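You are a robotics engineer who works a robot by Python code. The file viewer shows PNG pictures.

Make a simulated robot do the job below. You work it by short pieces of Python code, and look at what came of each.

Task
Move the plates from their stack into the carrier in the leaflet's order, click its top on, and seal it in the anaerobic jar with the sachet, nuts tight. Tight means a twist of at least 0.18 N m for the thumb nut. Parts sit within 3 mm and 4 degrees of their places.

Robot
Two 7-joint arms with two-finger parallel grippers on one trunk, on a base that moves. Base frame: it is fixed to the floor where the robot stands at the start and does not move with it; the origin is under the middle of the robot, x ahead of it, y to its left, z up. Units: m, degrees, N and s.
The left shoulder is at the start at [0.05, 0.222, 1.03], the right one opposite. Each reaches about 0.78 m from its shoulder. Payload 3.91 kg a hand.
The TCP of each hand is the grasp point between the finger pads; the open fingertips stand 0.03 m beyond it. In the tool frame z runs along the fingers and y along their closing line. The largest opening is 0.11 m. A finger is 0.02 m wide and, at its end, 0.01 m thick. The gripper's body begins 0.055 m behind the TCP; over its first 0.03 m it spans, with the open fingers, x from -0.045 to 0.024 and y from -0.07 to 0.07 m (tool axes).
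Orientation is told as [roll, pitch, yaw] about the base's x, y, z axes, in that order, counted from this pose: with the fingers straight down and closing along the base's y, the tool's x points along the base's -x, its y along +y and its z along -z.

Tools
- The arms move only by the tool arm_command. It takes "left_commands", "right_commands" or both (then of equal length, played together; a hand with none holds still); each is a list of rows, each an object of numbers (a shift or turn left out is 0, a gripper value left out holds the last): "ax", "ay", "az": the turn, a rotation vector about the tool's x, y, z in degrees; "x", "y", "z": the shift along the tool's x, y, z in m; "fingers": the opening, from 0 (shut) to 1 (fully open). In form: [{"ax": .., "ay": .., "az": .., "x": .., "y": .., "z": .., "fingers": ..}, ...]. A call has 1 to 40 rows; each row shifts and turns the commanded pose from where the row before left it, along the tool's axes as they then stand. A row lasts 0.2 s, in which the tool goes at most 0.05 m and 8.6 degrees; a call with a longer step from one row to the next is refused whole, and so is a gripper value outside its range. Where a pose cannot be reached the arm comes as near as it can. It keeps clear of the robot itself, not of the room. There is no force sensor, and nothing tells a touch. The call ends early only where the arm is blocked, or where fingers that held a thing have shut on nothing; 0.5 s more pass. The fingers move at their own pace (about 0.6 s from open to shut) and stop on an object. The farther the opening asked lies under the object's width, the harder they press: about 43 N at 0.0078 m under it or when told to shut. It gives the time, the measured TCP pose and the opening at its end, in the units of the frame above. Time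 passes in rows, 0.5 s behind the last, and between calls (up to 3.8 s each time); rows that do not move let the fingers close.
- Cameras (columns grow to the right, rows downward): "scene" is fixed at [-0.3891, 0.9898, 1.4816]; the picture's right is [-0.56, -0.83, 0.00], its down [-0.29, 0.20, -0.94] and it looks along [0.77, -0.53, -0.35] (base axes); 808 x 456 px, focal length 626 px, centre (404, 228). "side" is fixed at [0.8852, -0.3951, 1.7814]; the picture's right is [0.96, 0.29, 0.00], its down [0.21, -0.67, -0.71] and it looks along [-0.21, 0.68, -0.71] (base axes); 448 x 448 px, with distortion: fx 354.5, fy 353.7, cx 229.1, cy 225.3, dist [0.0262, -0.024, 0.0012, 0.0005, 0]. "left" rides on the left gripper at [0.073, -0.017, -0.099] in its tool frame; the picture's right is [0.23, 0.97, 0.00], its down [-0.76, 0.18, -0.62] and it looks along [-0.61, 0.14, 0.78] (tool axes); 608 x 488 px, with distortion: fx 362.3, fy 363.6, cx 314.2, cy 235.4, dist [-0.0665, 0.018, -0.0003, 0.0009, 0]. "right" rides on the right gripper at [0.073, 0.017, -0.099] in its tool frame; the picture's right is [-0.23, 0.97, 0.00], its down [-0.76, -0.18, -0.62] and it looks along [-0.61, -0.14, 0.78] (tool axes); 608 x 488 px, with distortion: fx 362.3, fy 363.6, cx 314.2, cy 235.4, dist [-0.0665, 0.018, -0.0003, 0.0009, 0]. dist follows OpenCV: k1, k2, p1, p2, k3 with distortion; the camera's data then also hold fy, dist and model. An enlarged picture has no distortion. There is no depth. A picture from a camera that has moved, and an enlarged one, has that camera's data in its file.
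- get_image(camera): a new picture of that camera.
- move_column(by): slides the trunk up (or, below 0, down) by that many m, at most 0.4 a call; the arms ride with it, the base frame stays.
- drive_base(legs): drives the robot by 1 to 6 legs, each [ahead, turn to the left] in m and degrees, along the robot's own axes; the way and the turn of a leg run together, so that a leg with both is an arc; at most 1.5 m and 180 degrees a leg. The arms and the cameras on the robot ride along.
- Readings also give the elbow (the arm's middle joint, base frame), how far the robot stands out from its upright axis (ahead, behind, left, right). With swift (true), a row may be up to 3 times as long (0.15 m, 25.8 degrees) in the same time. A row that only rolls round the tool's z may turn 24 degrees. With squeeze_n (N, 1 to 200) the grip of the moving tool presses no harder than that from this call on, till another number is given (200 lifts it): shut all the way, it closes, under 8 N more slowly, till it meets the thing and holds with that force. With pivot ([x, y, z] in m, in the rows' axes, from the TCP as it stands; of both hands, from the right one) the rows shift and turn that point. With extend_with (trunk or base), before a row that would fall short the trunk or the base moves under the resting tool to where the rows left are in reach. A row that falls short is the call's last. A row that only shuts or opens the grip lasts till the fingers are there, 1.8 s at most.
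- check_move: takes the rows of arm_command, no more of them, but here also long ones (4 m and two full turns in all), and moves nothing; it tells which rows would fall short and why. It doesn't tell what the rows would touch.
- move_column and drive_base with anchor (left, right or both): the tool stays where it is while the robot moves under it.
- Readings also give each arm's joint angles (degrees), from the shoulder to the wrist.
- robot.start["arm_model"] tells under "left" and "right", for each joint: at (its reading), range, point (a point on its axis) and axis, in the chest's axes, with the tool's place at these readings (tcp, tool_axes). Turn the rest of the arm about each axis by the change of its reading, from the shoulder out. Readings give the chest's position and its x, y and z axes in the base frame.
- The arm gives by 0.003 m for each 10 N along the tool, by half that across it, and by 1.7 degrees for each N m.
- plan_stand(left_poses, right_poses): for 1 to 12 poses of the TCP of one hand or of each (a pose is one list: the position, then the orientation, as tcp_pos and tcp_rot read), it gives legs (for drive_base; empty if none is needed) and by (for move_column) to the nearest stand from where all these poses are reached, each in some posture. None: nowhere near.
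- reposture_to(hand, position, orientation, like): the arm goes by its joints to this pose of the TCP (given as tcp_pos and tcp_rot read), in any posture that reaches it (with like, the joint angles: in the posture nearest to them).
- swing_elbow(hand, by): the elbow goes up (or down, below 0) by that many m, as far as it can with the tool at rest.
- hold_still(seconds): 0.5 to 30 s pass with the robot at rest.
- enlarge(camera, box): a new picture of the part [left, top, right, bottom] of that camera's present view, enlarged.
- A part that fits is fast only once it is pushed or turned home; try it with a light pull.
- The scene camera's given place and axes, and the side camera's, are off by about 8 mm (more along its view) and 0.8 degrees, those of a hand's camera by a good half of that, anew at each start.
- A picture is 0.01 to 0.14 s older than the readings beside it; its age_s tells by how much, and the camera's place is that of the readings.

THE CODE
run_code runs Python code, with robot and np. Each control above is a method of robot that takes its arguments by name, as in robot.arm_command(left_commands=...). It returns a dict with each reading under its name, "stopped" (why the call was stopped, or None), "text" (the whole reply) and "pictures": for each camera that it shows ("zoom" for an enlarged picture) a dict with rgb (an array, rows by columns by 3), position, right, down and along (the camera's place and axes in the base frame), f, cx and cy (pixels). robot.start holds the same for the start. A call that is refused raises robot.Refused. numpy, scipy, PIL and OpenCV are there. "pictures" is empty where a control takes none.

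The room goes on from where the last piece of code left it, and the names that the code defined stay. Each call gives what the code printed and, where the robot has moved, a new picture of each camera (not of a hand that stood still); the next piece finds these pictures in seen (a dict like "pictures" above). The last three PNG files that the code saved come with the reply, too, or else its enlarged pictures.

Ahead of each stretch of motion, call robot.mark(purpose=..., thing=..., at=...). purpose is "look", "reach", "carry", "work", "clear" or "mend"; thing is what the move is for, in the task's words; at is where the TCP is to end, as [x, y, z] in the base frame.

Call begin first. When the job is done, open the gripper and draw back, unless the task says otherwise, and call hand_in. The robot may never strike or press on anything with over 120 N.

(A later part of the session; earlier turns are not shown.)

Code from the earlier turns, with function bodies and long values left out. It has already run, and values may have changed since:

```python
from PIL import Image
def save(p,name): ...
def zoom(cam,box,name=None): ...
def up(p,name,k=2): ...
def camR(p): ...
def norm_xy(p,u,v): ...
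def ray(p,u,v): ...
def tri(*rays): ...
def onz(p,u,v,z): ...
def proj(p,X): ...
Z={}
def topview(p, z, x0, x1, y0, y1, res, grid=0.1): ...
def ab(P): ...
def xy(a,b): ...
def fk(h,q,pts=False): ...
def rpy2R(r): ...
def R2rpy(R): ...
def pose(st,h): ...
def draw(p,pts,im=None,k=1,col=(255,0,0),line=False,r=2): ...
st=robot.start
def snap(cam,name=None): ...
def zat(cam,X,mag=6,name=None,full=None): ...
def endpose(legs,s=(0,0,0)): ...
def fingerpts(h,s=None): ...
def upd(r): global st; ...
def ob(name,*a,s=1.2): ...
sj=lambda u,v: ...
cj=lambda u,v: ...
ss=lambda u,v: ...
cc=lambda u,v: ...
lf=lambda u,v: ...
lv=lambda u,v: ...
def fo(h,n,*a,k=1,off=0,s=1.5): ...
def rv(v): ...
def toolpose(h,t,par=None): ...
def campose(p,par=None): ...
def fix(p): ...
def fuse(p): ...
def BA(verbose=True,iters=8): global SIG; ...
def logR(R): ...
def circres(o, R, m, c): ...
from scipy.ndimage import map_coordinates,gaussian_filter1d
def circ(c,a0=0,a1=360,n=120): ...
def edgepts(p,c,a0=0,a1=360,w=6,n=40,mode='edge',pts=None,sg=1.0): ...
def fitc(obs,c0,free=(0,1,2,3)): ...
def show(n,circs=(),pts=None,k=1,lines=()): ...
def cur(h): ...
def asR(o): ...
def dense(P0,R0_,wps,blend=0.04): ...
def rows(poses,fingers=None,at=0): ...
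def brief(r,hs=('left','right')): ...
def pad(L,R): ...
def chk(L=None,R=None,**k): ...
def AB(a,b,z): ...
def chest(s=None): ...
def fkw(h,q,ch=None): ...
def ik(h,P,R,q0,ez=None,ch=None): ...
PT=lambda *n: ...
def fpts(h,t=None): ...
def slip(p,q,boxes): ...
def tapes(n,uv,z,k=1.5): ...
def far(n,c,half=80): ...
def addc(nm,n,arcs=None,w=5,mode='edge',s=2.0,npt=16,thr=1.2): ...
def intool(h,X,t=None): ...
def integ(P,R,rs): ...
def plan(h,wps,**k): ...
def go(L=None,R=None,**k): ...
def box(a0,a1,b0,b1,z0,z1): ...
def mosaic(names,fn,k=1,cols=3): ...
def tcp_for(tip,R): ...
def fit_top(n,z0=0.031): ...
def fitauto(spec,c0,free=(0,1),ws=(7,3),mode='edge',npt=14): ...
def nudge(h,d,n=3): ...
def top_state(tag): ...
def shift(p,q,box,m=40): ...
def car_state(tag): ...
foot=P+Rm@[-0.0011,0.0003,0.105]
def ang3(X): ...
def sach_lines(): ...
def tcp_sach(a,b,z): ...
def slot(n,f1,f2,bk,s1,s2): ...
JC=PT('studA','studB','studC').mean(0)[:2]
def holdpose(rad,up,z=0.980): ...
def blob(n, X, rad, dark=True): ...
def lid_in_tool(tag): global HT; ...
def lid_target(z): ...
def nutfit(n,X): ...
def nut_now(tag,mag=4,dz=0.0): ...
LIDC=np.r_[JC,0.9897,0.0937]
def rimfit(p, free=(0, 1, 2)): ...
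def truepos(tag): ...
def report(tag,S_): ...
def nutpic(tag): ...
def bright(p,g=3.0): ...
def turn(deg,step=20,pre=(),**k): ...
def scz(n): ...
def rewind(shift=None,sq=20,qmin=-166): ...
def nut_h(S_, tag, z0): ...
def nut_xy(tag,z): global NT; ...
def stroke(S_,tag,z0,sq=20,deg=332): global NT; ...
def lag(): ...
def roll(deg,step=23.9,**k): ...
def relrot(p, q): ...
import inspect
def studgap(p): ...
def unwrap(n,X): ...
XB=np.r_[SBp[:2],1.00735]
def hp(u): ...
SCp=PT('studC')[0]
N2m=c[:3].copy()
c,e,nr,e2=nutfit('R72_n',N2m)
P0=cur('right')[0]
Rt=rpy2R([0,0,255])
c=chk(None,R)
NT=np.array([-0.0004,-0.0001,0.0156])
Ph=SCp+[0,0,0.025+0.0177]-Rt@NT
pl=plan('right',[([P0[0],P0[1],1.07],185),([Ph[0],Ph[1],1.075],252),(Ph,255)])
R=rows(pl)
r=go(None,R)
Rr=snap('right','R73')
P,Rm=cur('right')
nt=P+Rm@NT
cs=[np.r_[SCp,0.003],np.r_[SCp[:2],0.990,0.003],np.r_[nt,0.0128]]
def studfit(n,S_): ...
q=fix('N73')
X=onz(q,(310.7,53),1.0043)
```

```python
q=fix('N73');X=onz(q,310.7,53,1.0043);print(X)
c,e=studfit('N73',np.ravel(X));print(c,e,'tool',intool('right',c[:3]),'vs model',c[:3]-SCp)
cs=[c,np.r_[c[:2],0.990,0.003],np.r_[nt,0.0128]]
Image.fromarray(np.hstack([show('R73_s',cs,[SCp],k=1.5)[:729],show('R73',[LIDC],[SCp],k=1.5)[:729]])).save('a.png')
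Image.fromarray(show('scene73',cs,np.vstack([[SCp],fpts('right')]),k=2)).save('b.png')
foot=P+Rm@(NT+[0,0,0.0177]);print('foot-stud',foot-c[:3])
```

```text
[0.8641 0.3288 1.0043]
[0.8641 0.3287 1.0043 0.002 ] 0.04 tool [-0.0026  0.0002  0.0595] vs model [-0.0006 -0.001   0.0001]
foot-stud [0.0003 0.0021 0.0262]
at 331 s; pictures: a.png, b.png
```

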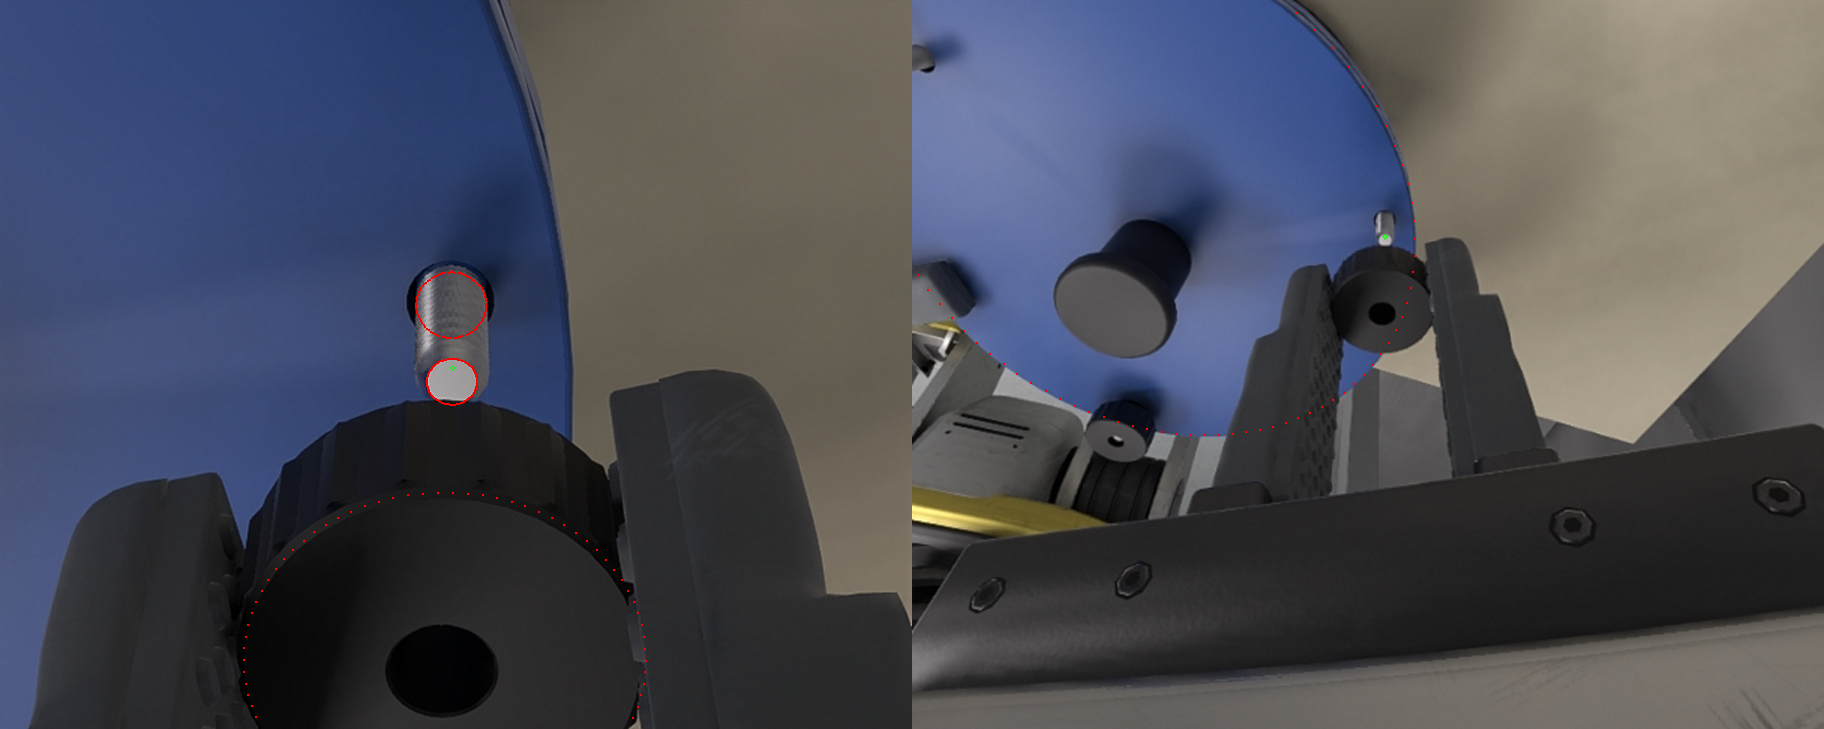

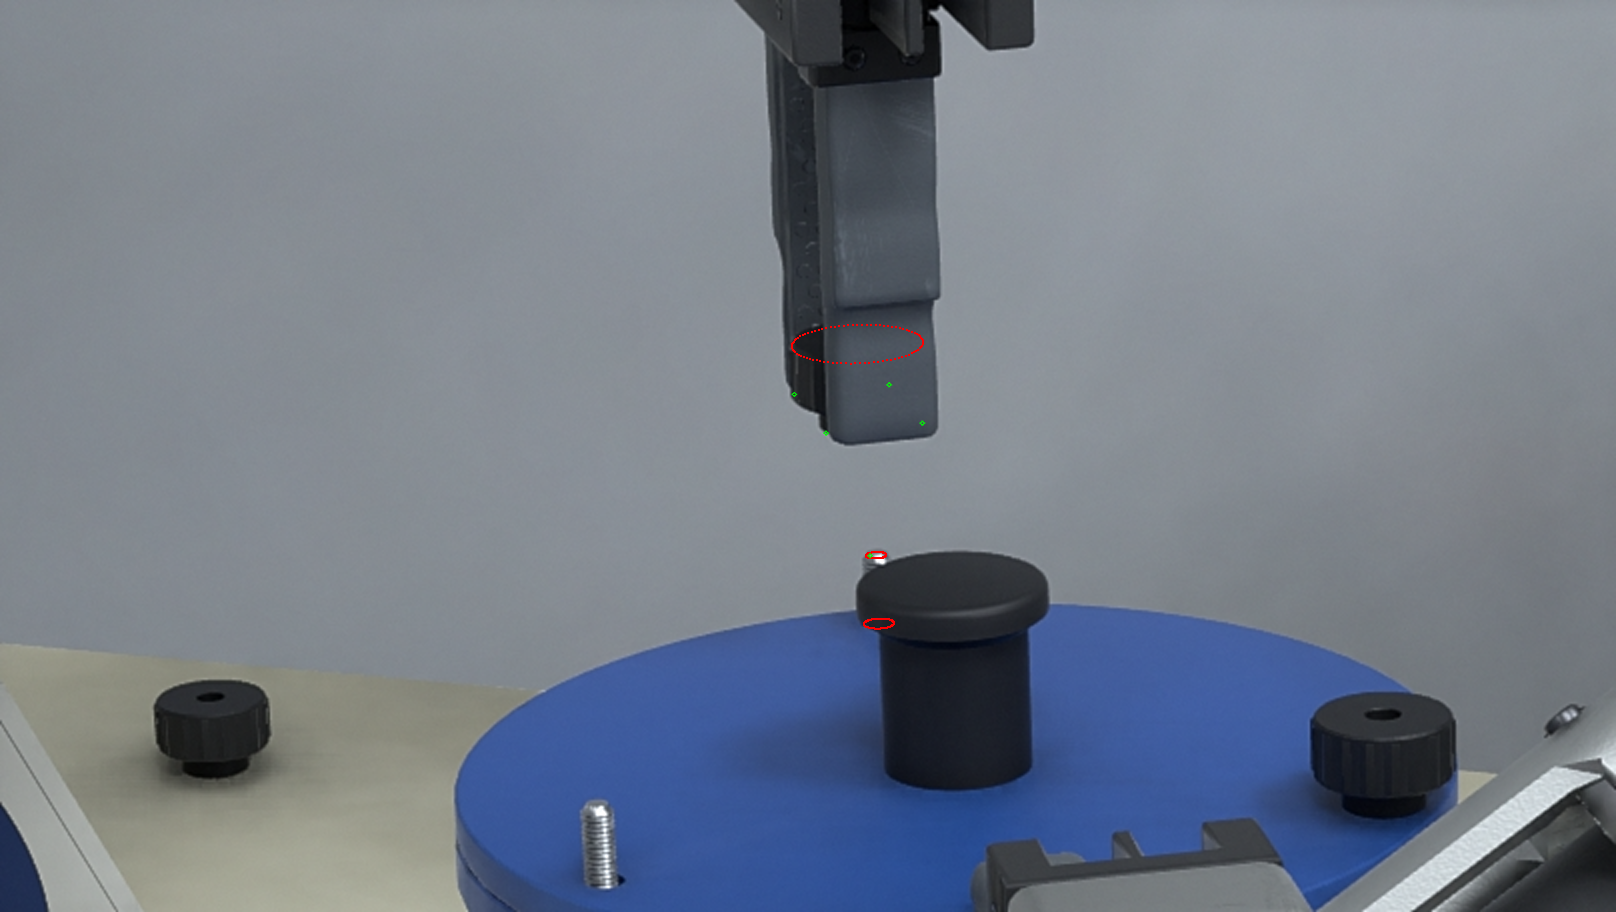

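```python
r=go(None,nudge('right',[-0.0003,-0.0019,-0.0225],3));print('lag',lag())
report('74',SCp);print(rimfit(Z['R74']))
zat('scene',SCp+[0,0,0.02],6,'scene74');P,Rm=cur('right');nt=P+Rm@NT
Image.fromarray(show('scene74',[np.r_[nt,0.0128],c],fpts('right'),k=2)).save('b.png')
```

```text
t 334.3 stopped: None chest [0.3938, 0.2222, 1.2069]
  right [0.8638, 0.3274, 1.0419] [-0.1, 0.1, -104.7] open 0.0249 q [104.0, 59.9, -102.3, 112.2, 96.5, -87.0, -158.9] elbow [0.8783, 0.0411, 1.2432]
  fused right [0.864  0.3287 1.0411] [  -0.1212    0.1467 -104.7742]
lag 0.22577086627433118
  nut foot - stud tip, mm [ 0.06 -0.28  3.78] yaw -104.77
(array([-0.001 , -0.0011, -0.0002,  0.    ]), 48, 0.04)
at 336 s; pictures: scene, right, side, b.png
```

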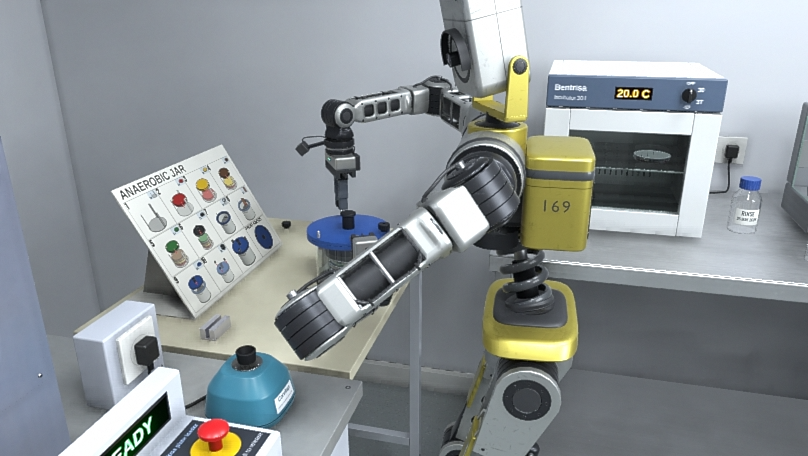

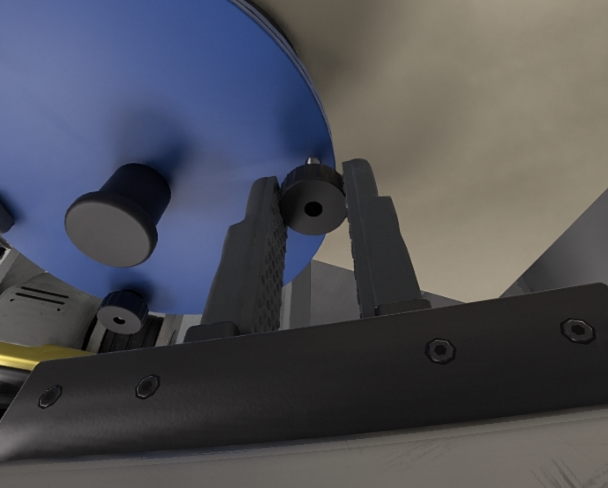

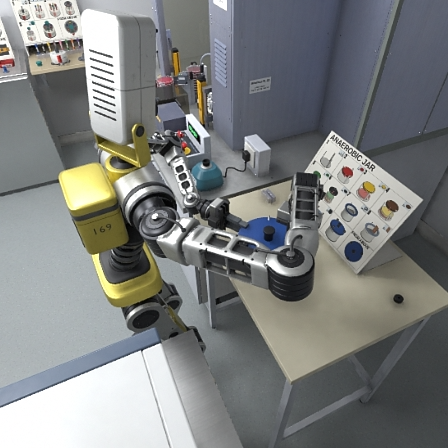

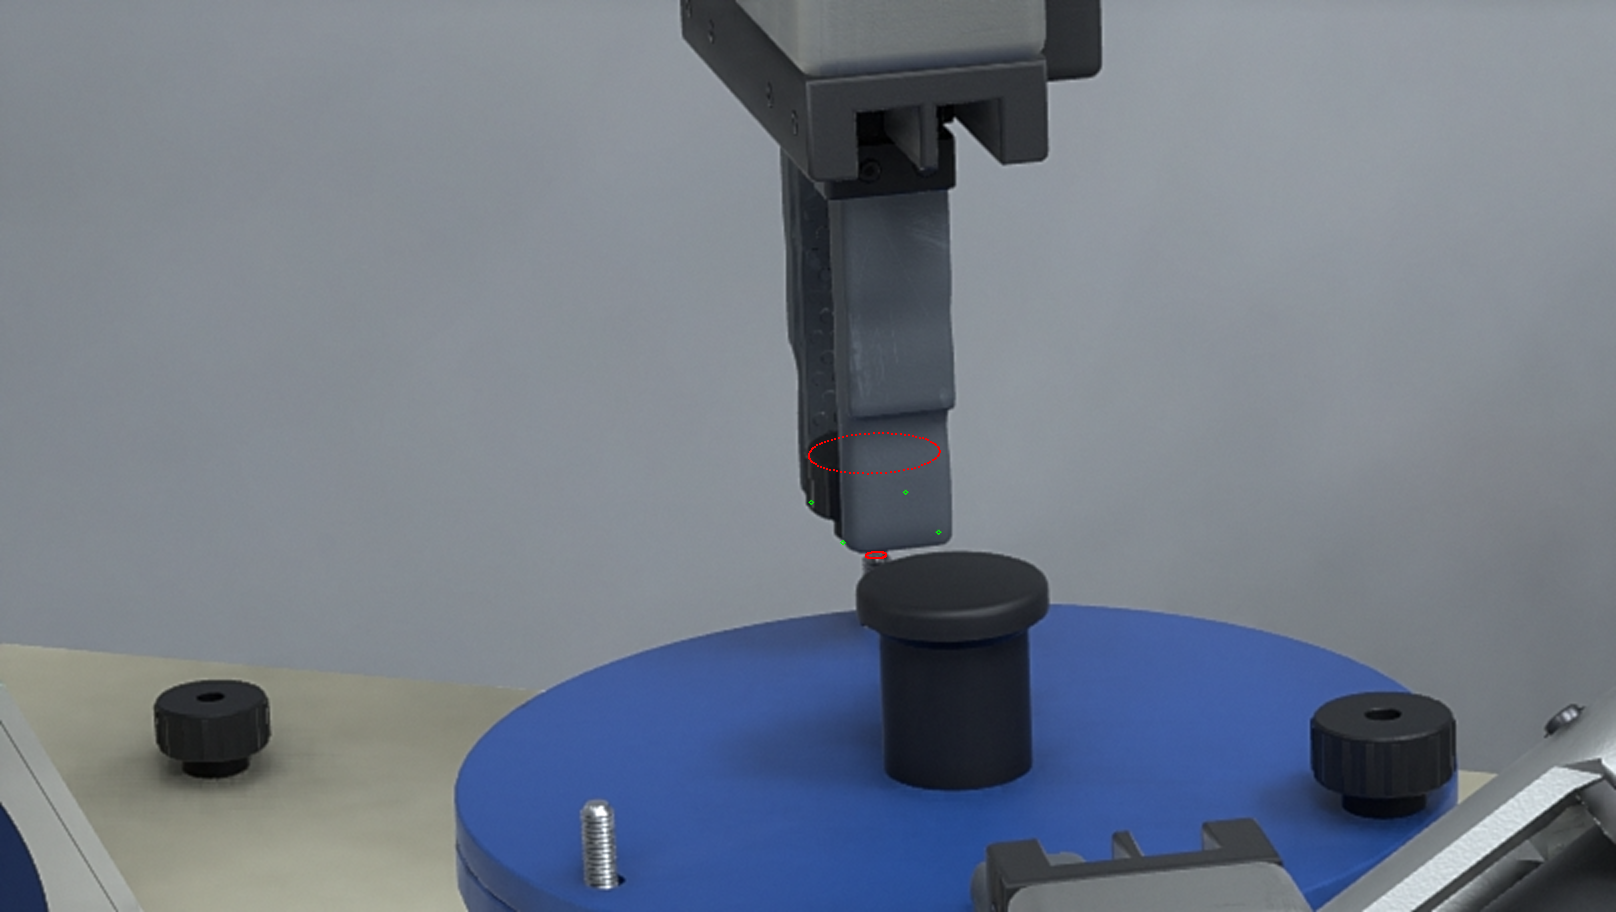

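```python
r=go(None,nudge('right',[0,0.0001,-0.0155],5));print('lag',lag())
report('75',SCp);print(rimfit(Z['R75']));nutpic('75')
zat('scene',SCp+[0,0,0.02],6,'scene75');P,Rm=cur('right');nt=P+Rm@NT;print(nt)
Image.fromarray(show('scene75',[np.r_[nt,0.0128],c],fpts('right'),k=2)).save('b.png')
Image.fromarray(np.hstack([bright(Z['N73']),bright(Z['N75'])])).save('a.png')
```

```text
t 339.5 stopped: None chest [0.3937, 0.2221, 1.2069]
  right [0.8642, 0.3285, 1.0276] [-0.2, 0.0, -104.8] open 0.0249 q [102.1, 59.9, -102.9, 112.3, 94.8, -85.3, -158.8] elbow [0.8798, 0.0403, 1.2392]
  fused right [0.8642 0.3287 1.0269] [  -0.2236    0.0418 -104.8269]
lag 0.17306145948720086
  nut foot - stud tip, mm [ -0.07  -0.59 -11.3 ] yaw -104.83
(array([-0.0006, -0.0008,  0.0006,  0.    ]), 40, 0.08)
[0.864  0.3284 1.0113]
at 342 s; pictures: scene, right, side, b.png, a.png
```

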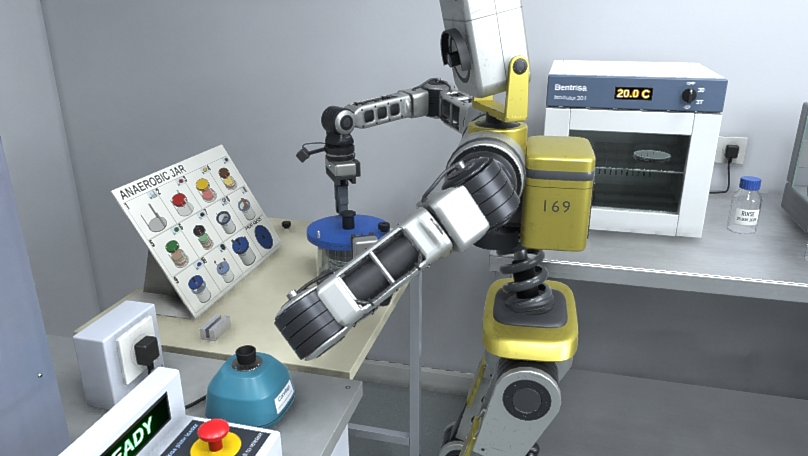

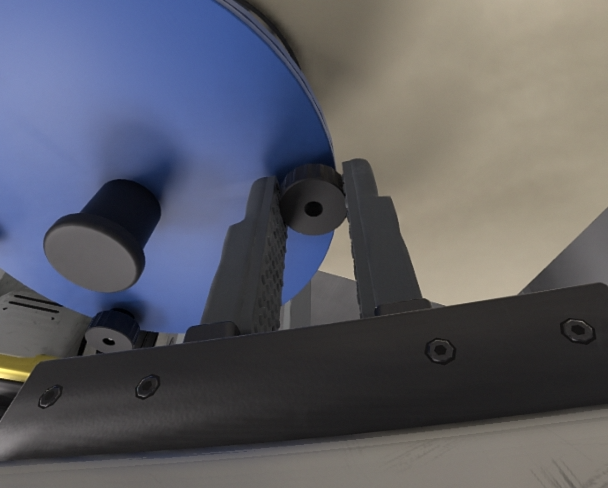

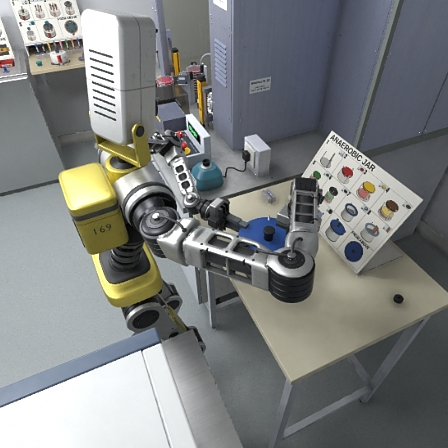

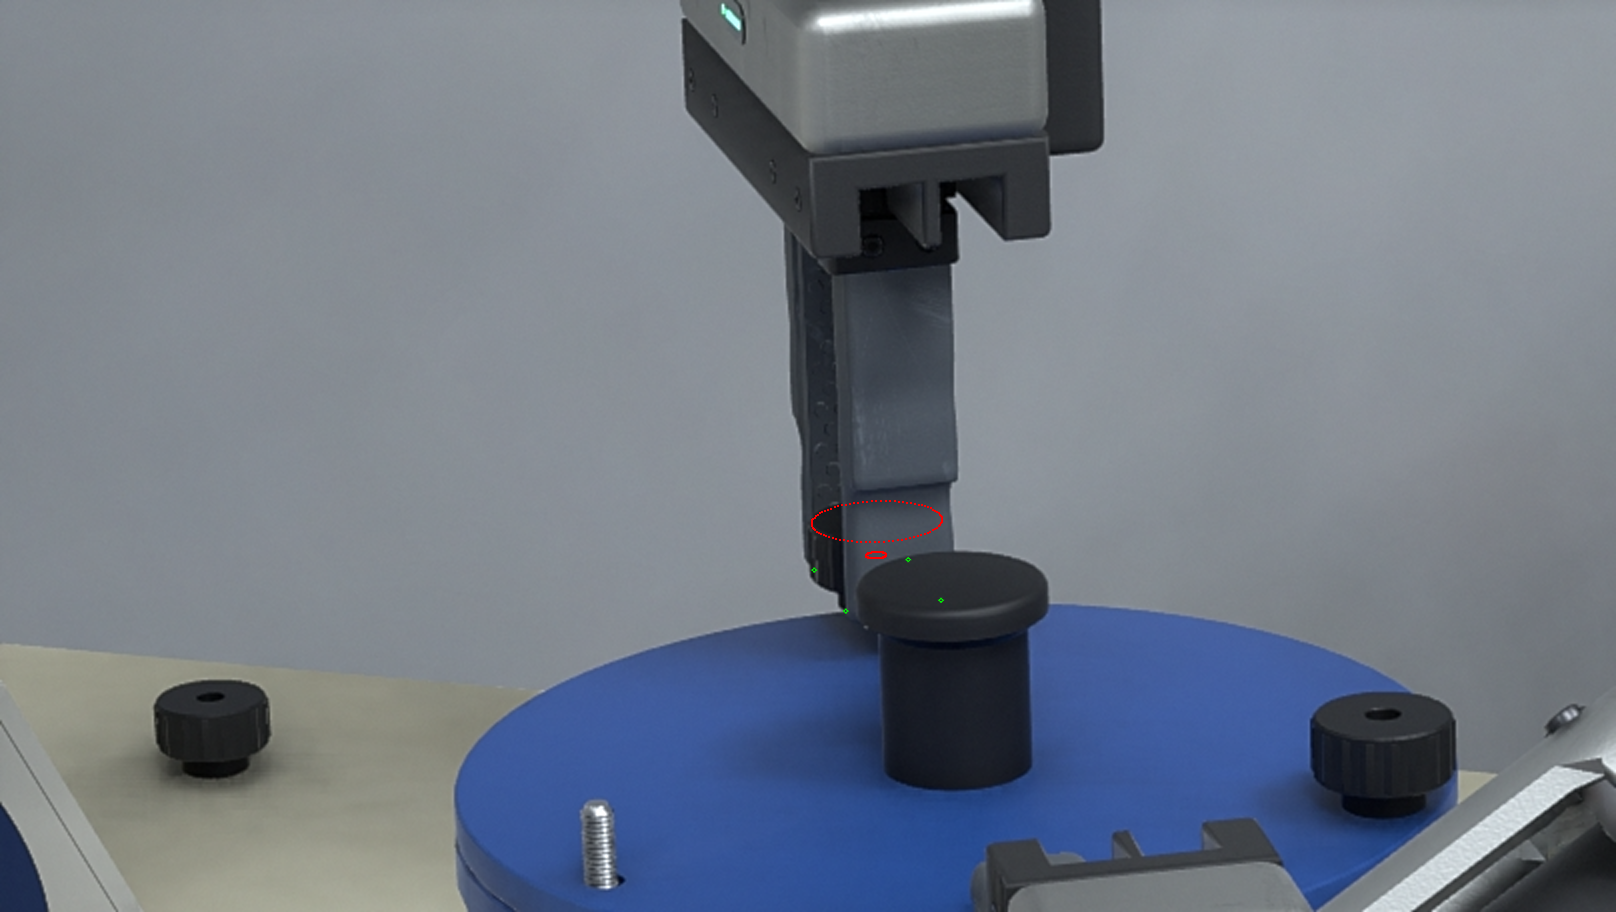

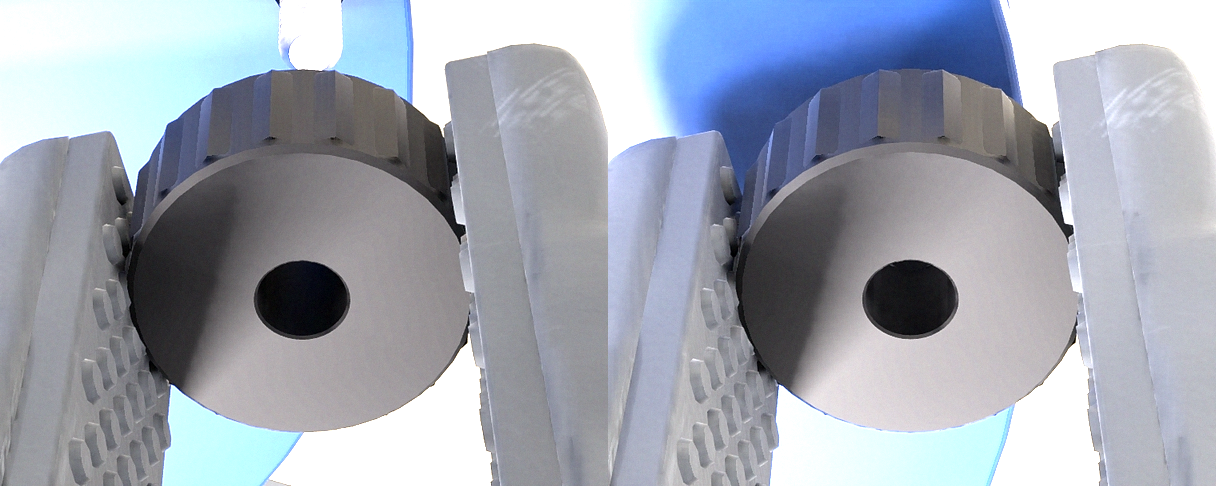

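```python
robot.mark(purpose='work',thing='thumb nut',at=[float(SCp[0]),float(SCp[1]),1.024])
r=go(None,[{'z':0.0018}]+[{'az':324/14}]*14);print('lag',lag())
report('76',SCp);nutpic('76');zat('scene',SCp+[0,0,0.02],6,'scene76');P,Rm=cur('right');nt=P+Rm@NT;print(nt)
Image.fromarray(show('scene76',[np.r_[nt,0.0128],c],fpts('right'),k=2)).save('b.png')
Image.fromarray(np.hstack([bright(Z['N75']),bright(Z['N76']),bright(Z['N57'])])).save('a.png')
```

```text
t 346.7 stopped: None chest [0.3934, 0.2221, 1.207]
  right [0.8642, 0.3277, 1.0252] [0.1, 0.1, -68.3] open 0.0249 q [107.6, 58.9, -110.0, 112.2, 96.5, -82.2, 164.6] elbow [0.8751, 0.0405, 1.2533]
  fused right [0.8646 0.3288 1.0253] [  0.0278   0.1049 -68.3857]
lag 0.61429743125899
  nut foot - stud tip, mm [  0.33  -0.44 -12.09] yaw -68.39
[0.8646 0.3284 1.0097]
at 349 s; pictures: scene, right, side, b.png, a.png
```

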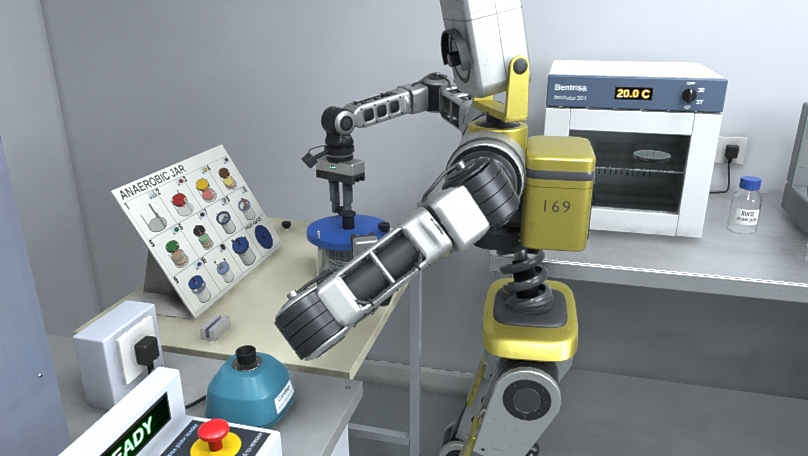

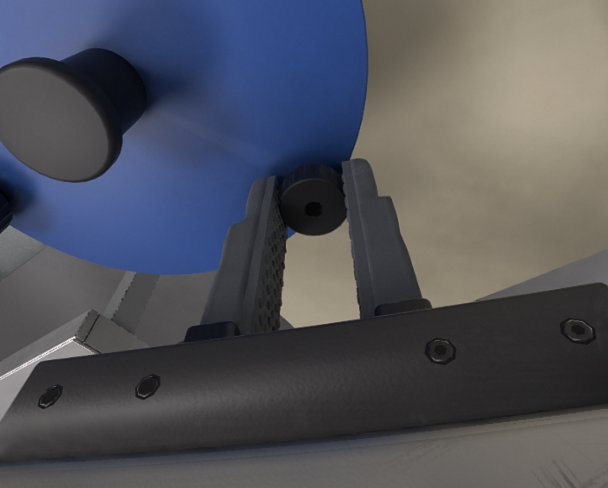

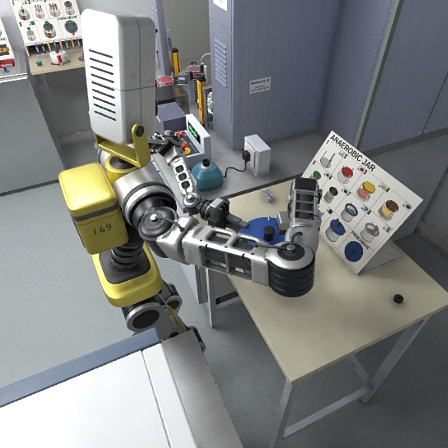

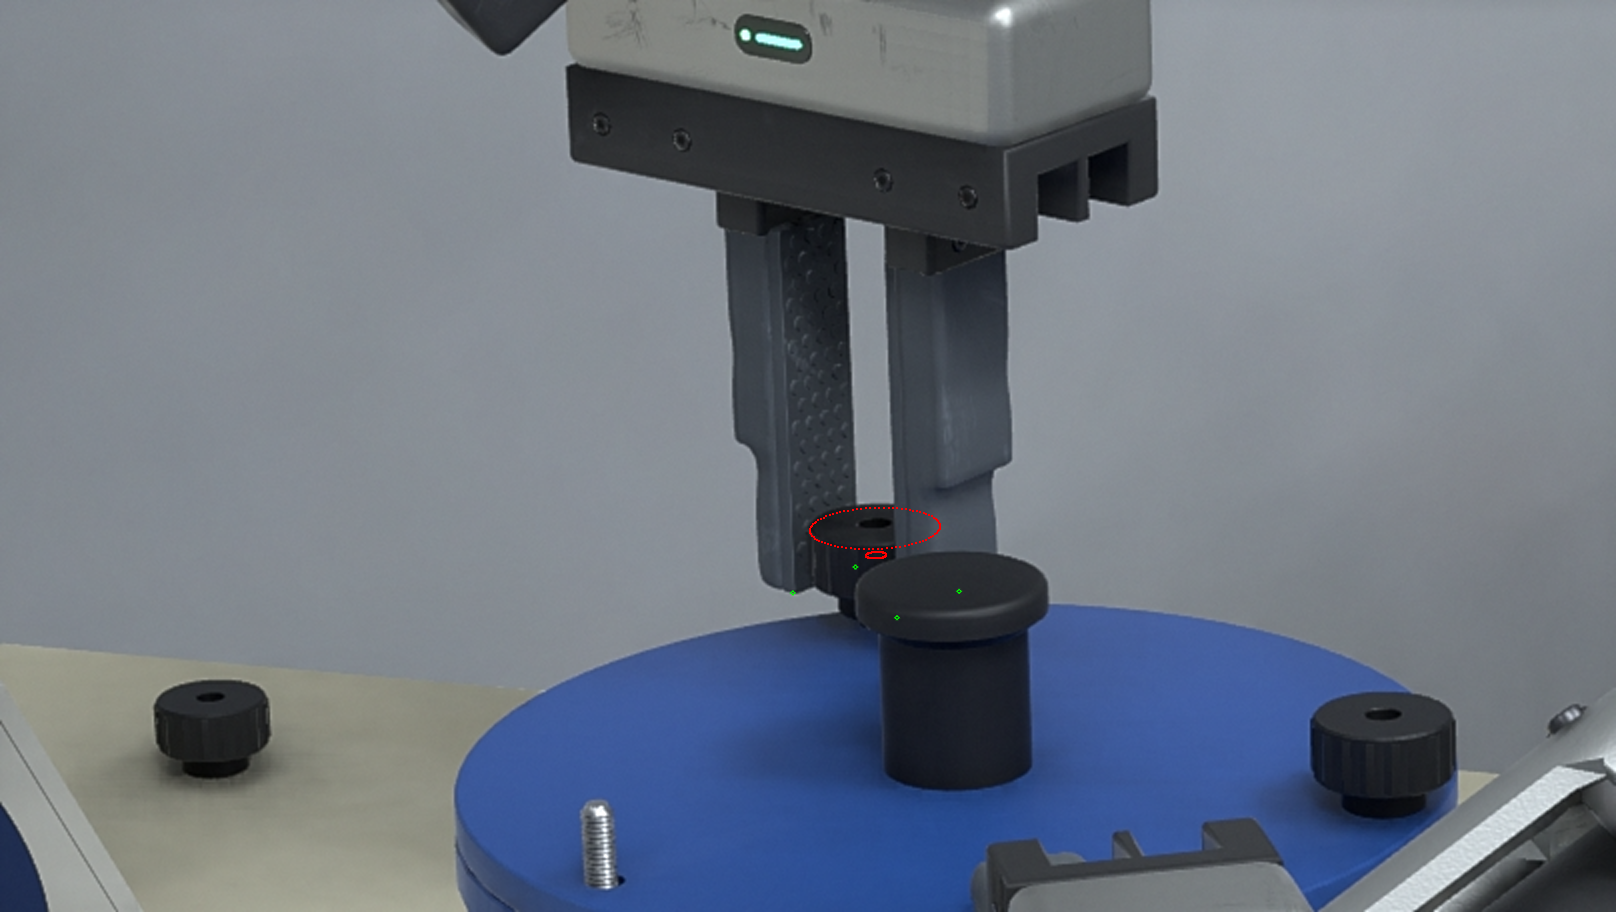

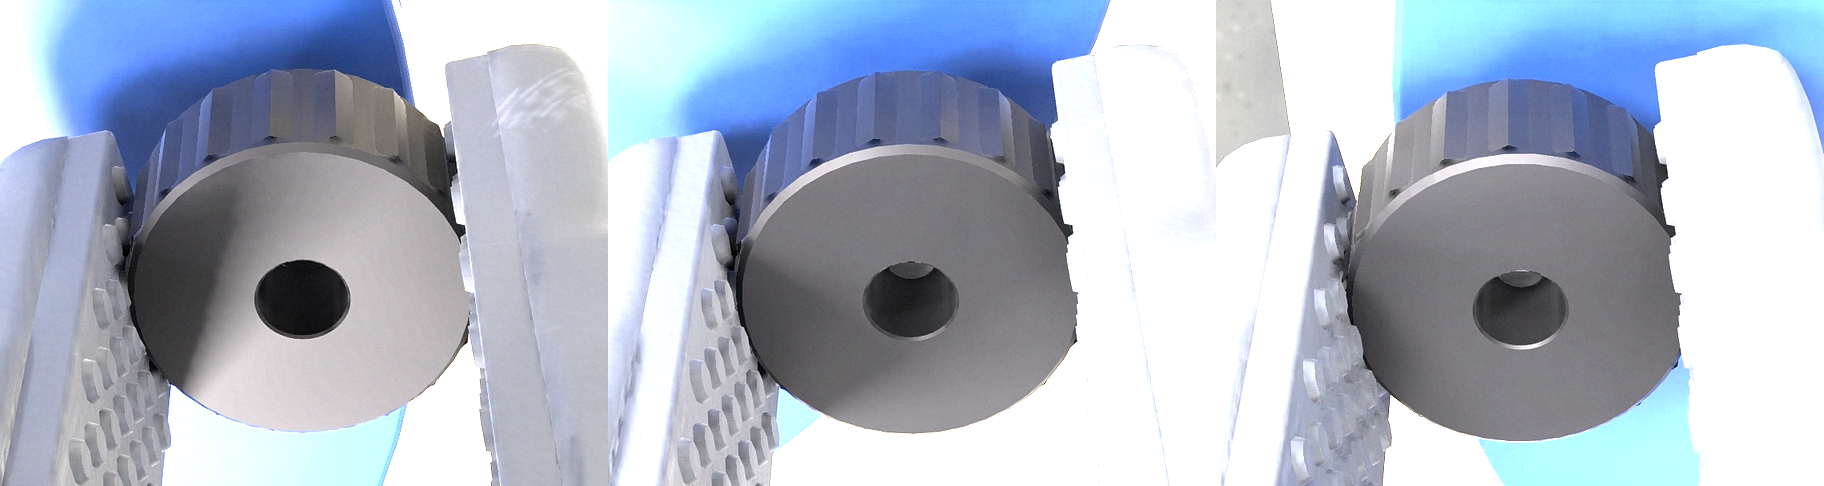

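```python
def stroke2(deg=332,sq=30,qmin=-166,sh=None):
    back=st['right_joint angles'][6]-qmin;n=int(np.ceil(back/23.9));m=int(np.ceil(deg/23.9))
    r=go(None,[{'fingers':0.33}]+([sh] if sh else [])+[{'az':-back/n}]*n+[{'fingers':0.0}]+[{'az':deg/m}]*m,squeeze_n=sq)
    if r['stopped'] or not 0.022<r['right_opening']<0.027: raise RuntimeError('grip')
SCs=np.r_[c[:2],1.0043]
z=nut_h(SCs,'76h',1.0105);print('top',z);tags=[]
for i in range(3):
    stroke2();tg='77%d'%i;nutpic(tg);tags.append('N'+tg);z2=nut_h(SCs,tg,z-0.001);print('== top',z2,'lag',lag())
    if not 0.0005<z-z2<0.0014: break
    z=z2
Image.fromarray(np.hstack([bright(Z[k]) for k in tags])).save('a.png')
```

```text
top 1.01085
t 359.1 stopped: None chest [0.3939, 0.2228, 1.2086]
  right [0.8639, 0.3289, 1.0225] [-0.1, 0.0, -70.2] open 0.025 q [106.8, 58.9, -109.7, 112.2, 96.2, -81.9, 166.5] elbow [0.8797, 0.0422, 1.2504]
  fused right [0.8637 0.3293 1.0225] [ -0.1154   0.0715 -70.1501]
== top 1.0100500000000001 lag 0.2499304533142208
t 368.8 stopped: None chest [0.3942, 0.2227, 1.2085]
  right [0.8639, 0.3286, 1.0217] [-0.1, 0.0, -69.8] open 0.0248 q [107.4, 58.7, -110.7, 112.2, 96.3, -81.5, 166.0] elbow [0.8783, 0.04, 1.2541]
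  fused right [0.8638 0.3288 1.0217] [ -0.1     -0.0272 -69.7444]
== top 1.0091500000000002 lag 0.15556886206795184
t 378.6 stopped: None chest [0.3939, 0.2232, 1.2086]
  right [0.8646, 0.3295, 1.0237] [-0.1, 0.0, -69.6] open 0.0239 q [106.3, 59.0, -109.1, 112.3, 95.9, -82.2, 166.0] elbow [0.8758, 0.0383, 1.2476]
  fused right [0.8642 0.3298 1.0231] [ -0.0905   0.0225 -69.6017]
== top 1.0082000000000004 lag 0.2982814997952232
at 381 s; pictures: scene, side, a.png
```

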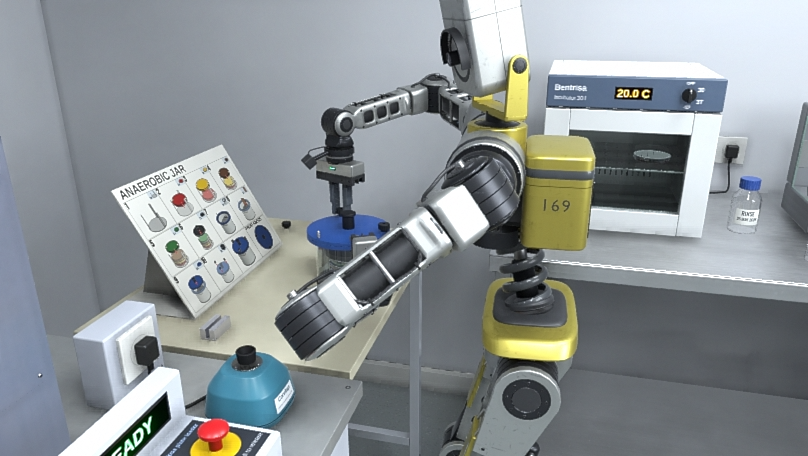

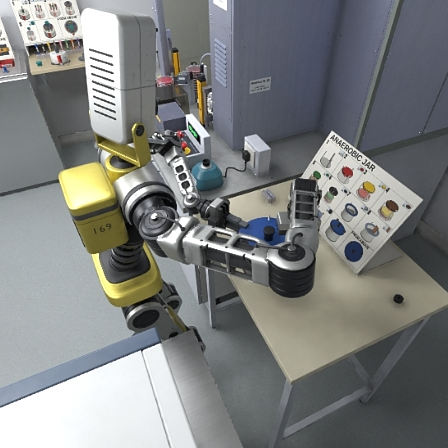

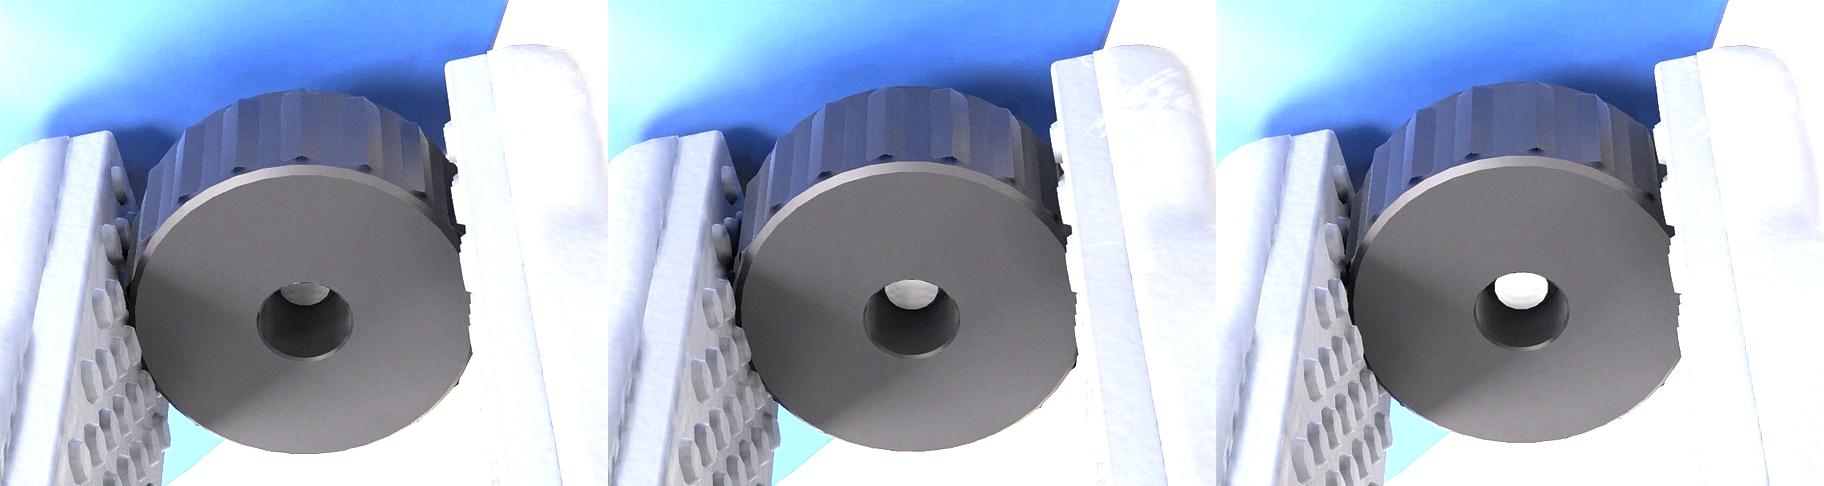

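```python
def ribs(n,X):
    c,e,nr,e2=nutfit(n,X);q=fix(n);o=q['position'];a0=np.degrees(np.arctan2(o[1]-c[1],o[0]-c[0]));da=np.arange(-32,32,0.2);th=np.radians(a0+da)
    g=q['rgb'].astype(float).mean(2);prof=[]
    for r_ in np.arange(0.0130,0.0135,0.0001):
        uv=proj(q,np.c_[c[0]+r_*np.cos(th),c[1]+r_*np.sin(th),0*th+c[2]-0.0007])-0.5;prof.append(map_coordinates(g,uv.T[::-1],order=1))
    p=np.mean(prof,0);p=p/np.convolve(np.pad(p,50,'edge'),np.ones(101)/101,'valid');p=np.convolve(np.pad(p,6,'edge'),np.ones(13)/13,'valid')
    ph=np.arange(0,20,0.1);s=[np.interp(x+np.array([-20,0]) if x>10 else x+np.array([-20,0,20]),da,p).mean() for x in ph];x=ph[np.argmin(s)]
    return round(x,1),round((x+a0)%20,1)
for k in('N62','N620','N621','N622','N623','N624','N63','N640','N641','N650','N651','Nf1','Nf2'): print(k,ribs(k,XB),round(R2rpy(toolpose('right',Z[k]['t'])[1])[2],1))
XC=np.r_[SCs[:2],1.0077]
rewind(sq=200);nutpic('780');print('ribs',ribs('N780',XC),'lag',lag())
go(None,[{'az':20}]*6+[{'az':10}]*8);nutpic('781');print('ribs',ribs('N781',XC),'lag',lag())
Image.fromarray(np.hstack([bright(Z[k]) for k in('N780','N781')])).save('a.png')
```

```text
N62 (np.float64(1.6), np.float64(2.5)) -67.0
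N620 (np.float64(2.2), np.float64(16.1)) -114.1
N621 (np.float64(2.4), np.float64(9.2)) -161.0
N622 (np.float64(2.4), np.float64(9.1)) 159.1
N623 (np.float64(4.0), np.float64(10.5)) 119.1
N624 (np.float64(11.2), np.float64(18.5)) 79.5
N63 (np.float64(2.0), np.float64(14.3)) 64.3
N640 (np.float64(15.0), np.float64(12.3)) 49.3
N641 (np.float64(3.0), np.float64(5.4)) 34.5
N650 (np.float64(4.0), np.float64(11.6)) 19.8
N651 (np.float64(5.4), np.float64(18.0)) 4.7
Nf1 (np.float64(5.2), np.float64(17.6)) 4.4
Nf2 (np.float64(11.8), np.float64(14.2)) -25.5
t 386.7 stopped: None chest [0.394, 0.2228, 1.2084]
  right [0.8633, 0.3282, 1.0244] [0.1, -0.1, -97.4] open 0.024 q [100.4, 59.8, -101.7, 112.3, 93.7, -85.6, -165.9] elbow [0.8767, 0.0416, 1.2355]
  fused right [0.8641 0.3286 1.023 ] [  0.0778  -0.1114 -97.3891]
ribs (np.float64(1.6), np.float64(12.0)) lag 0.510909076826124
t 392.0 stopped: None chest [0.3941, 0.2229, 1.2086]
  right [0.8632, 0.3279, 1.0241] [0.0, 0.0, 62.4] open 0.0237 q [103.7, 59.5, -105.9, 112.4, 94.9, -83.7, 34.0] elbow [0.878, 0.0385, 1.2418]
  fused right [0.8642 0.3281 1.0225] [ 0.0187  0.029  62.3848]
ribs (np.float64(10.8), np.float64(0.9)) lag 0.28482448121656034
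at 393 s; pictures: scene, right, side, a.png
```

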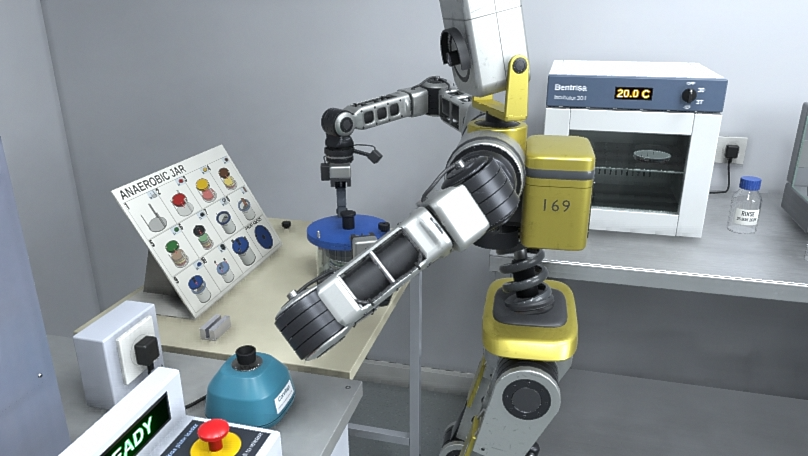

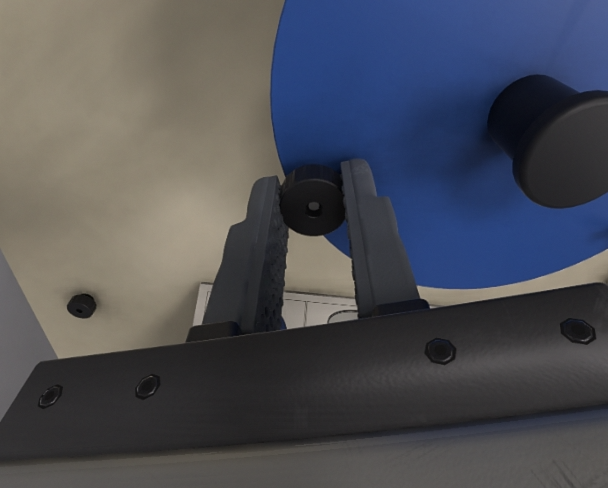

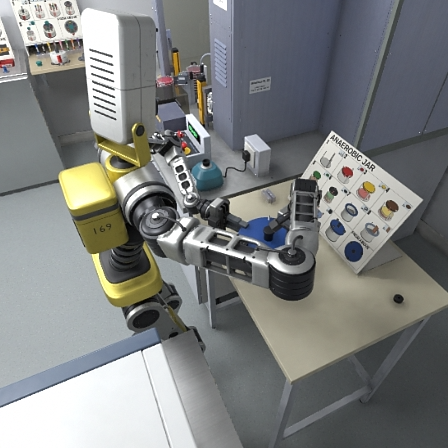

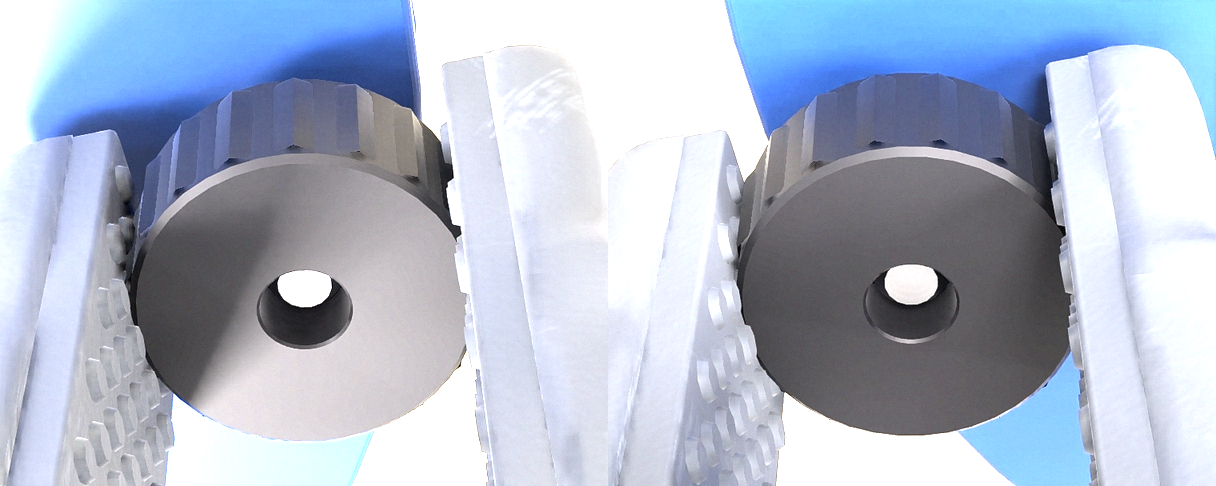

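```python
def tighten(X,tag,nmax=6,deg=18,nrow=3,prev=None):
    out=[]
    for i in range(nmax):
        if st['right_joint angles'][6]+deg>169: break
        r=go(None,[{'az':deg/nrow}]*nrow);tg='%s_%d'%(tag,i);nutpic(tg);ph=ribs('N'+tg,X)[0];sl=(ph-prev+1)%20-1;prev=ph;out.append('N'+tg)
        print('== step',i,'slip',round(sl,1),'lag',round(lag(),2),'open',r['right_opening'])
        if r['stopped'] or sl>deg*0.7 or lag()>1.3: break
    return out,prev
o,ph=tighten(XC,'79',4,prev=10.8)
Image.fromarray(np.hstack([bright(Z[k])[:,80:530] for k in o])).save('a.png')
```

```text
t 396.4 stopped: None chest [0.3938, 0.2228, 1.2083]
  right [0.8632, 0.3282, 1.0244] [-0.1, 0.2, 45.0] open 0.0238 q [104.9, 59.1, -107.2, 112.2, 95.5, -83.3, 51.4] elbow [0.8742, 0.0404, 1.2455]
  fused right [0.8631 0.329  1.0229] [-0.1089  0.17   44.6114]
== step 0 slip 1.8 lag 0.51 open 0.0238
t 399.0 stopped: None chest [0.394, 0.2227, 1.2084]
  right [0.8652, 0.329, 1.0224] [0.0, -0.1, 26.7] open 0.0248 q [104.4, 59.3, -106.6, 112.1, 95.2, -83.5, 69.6] elbow [0.8757, 0.0432, 1.2458]
  fused right [0.8651 0.3292 1.0224] [-0.07   -0.1037 26.7322]
== step 1 slip 16.4 lag 0.63 open 0.0248
at 400 s; pictures: scene, right, side, a.png
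```

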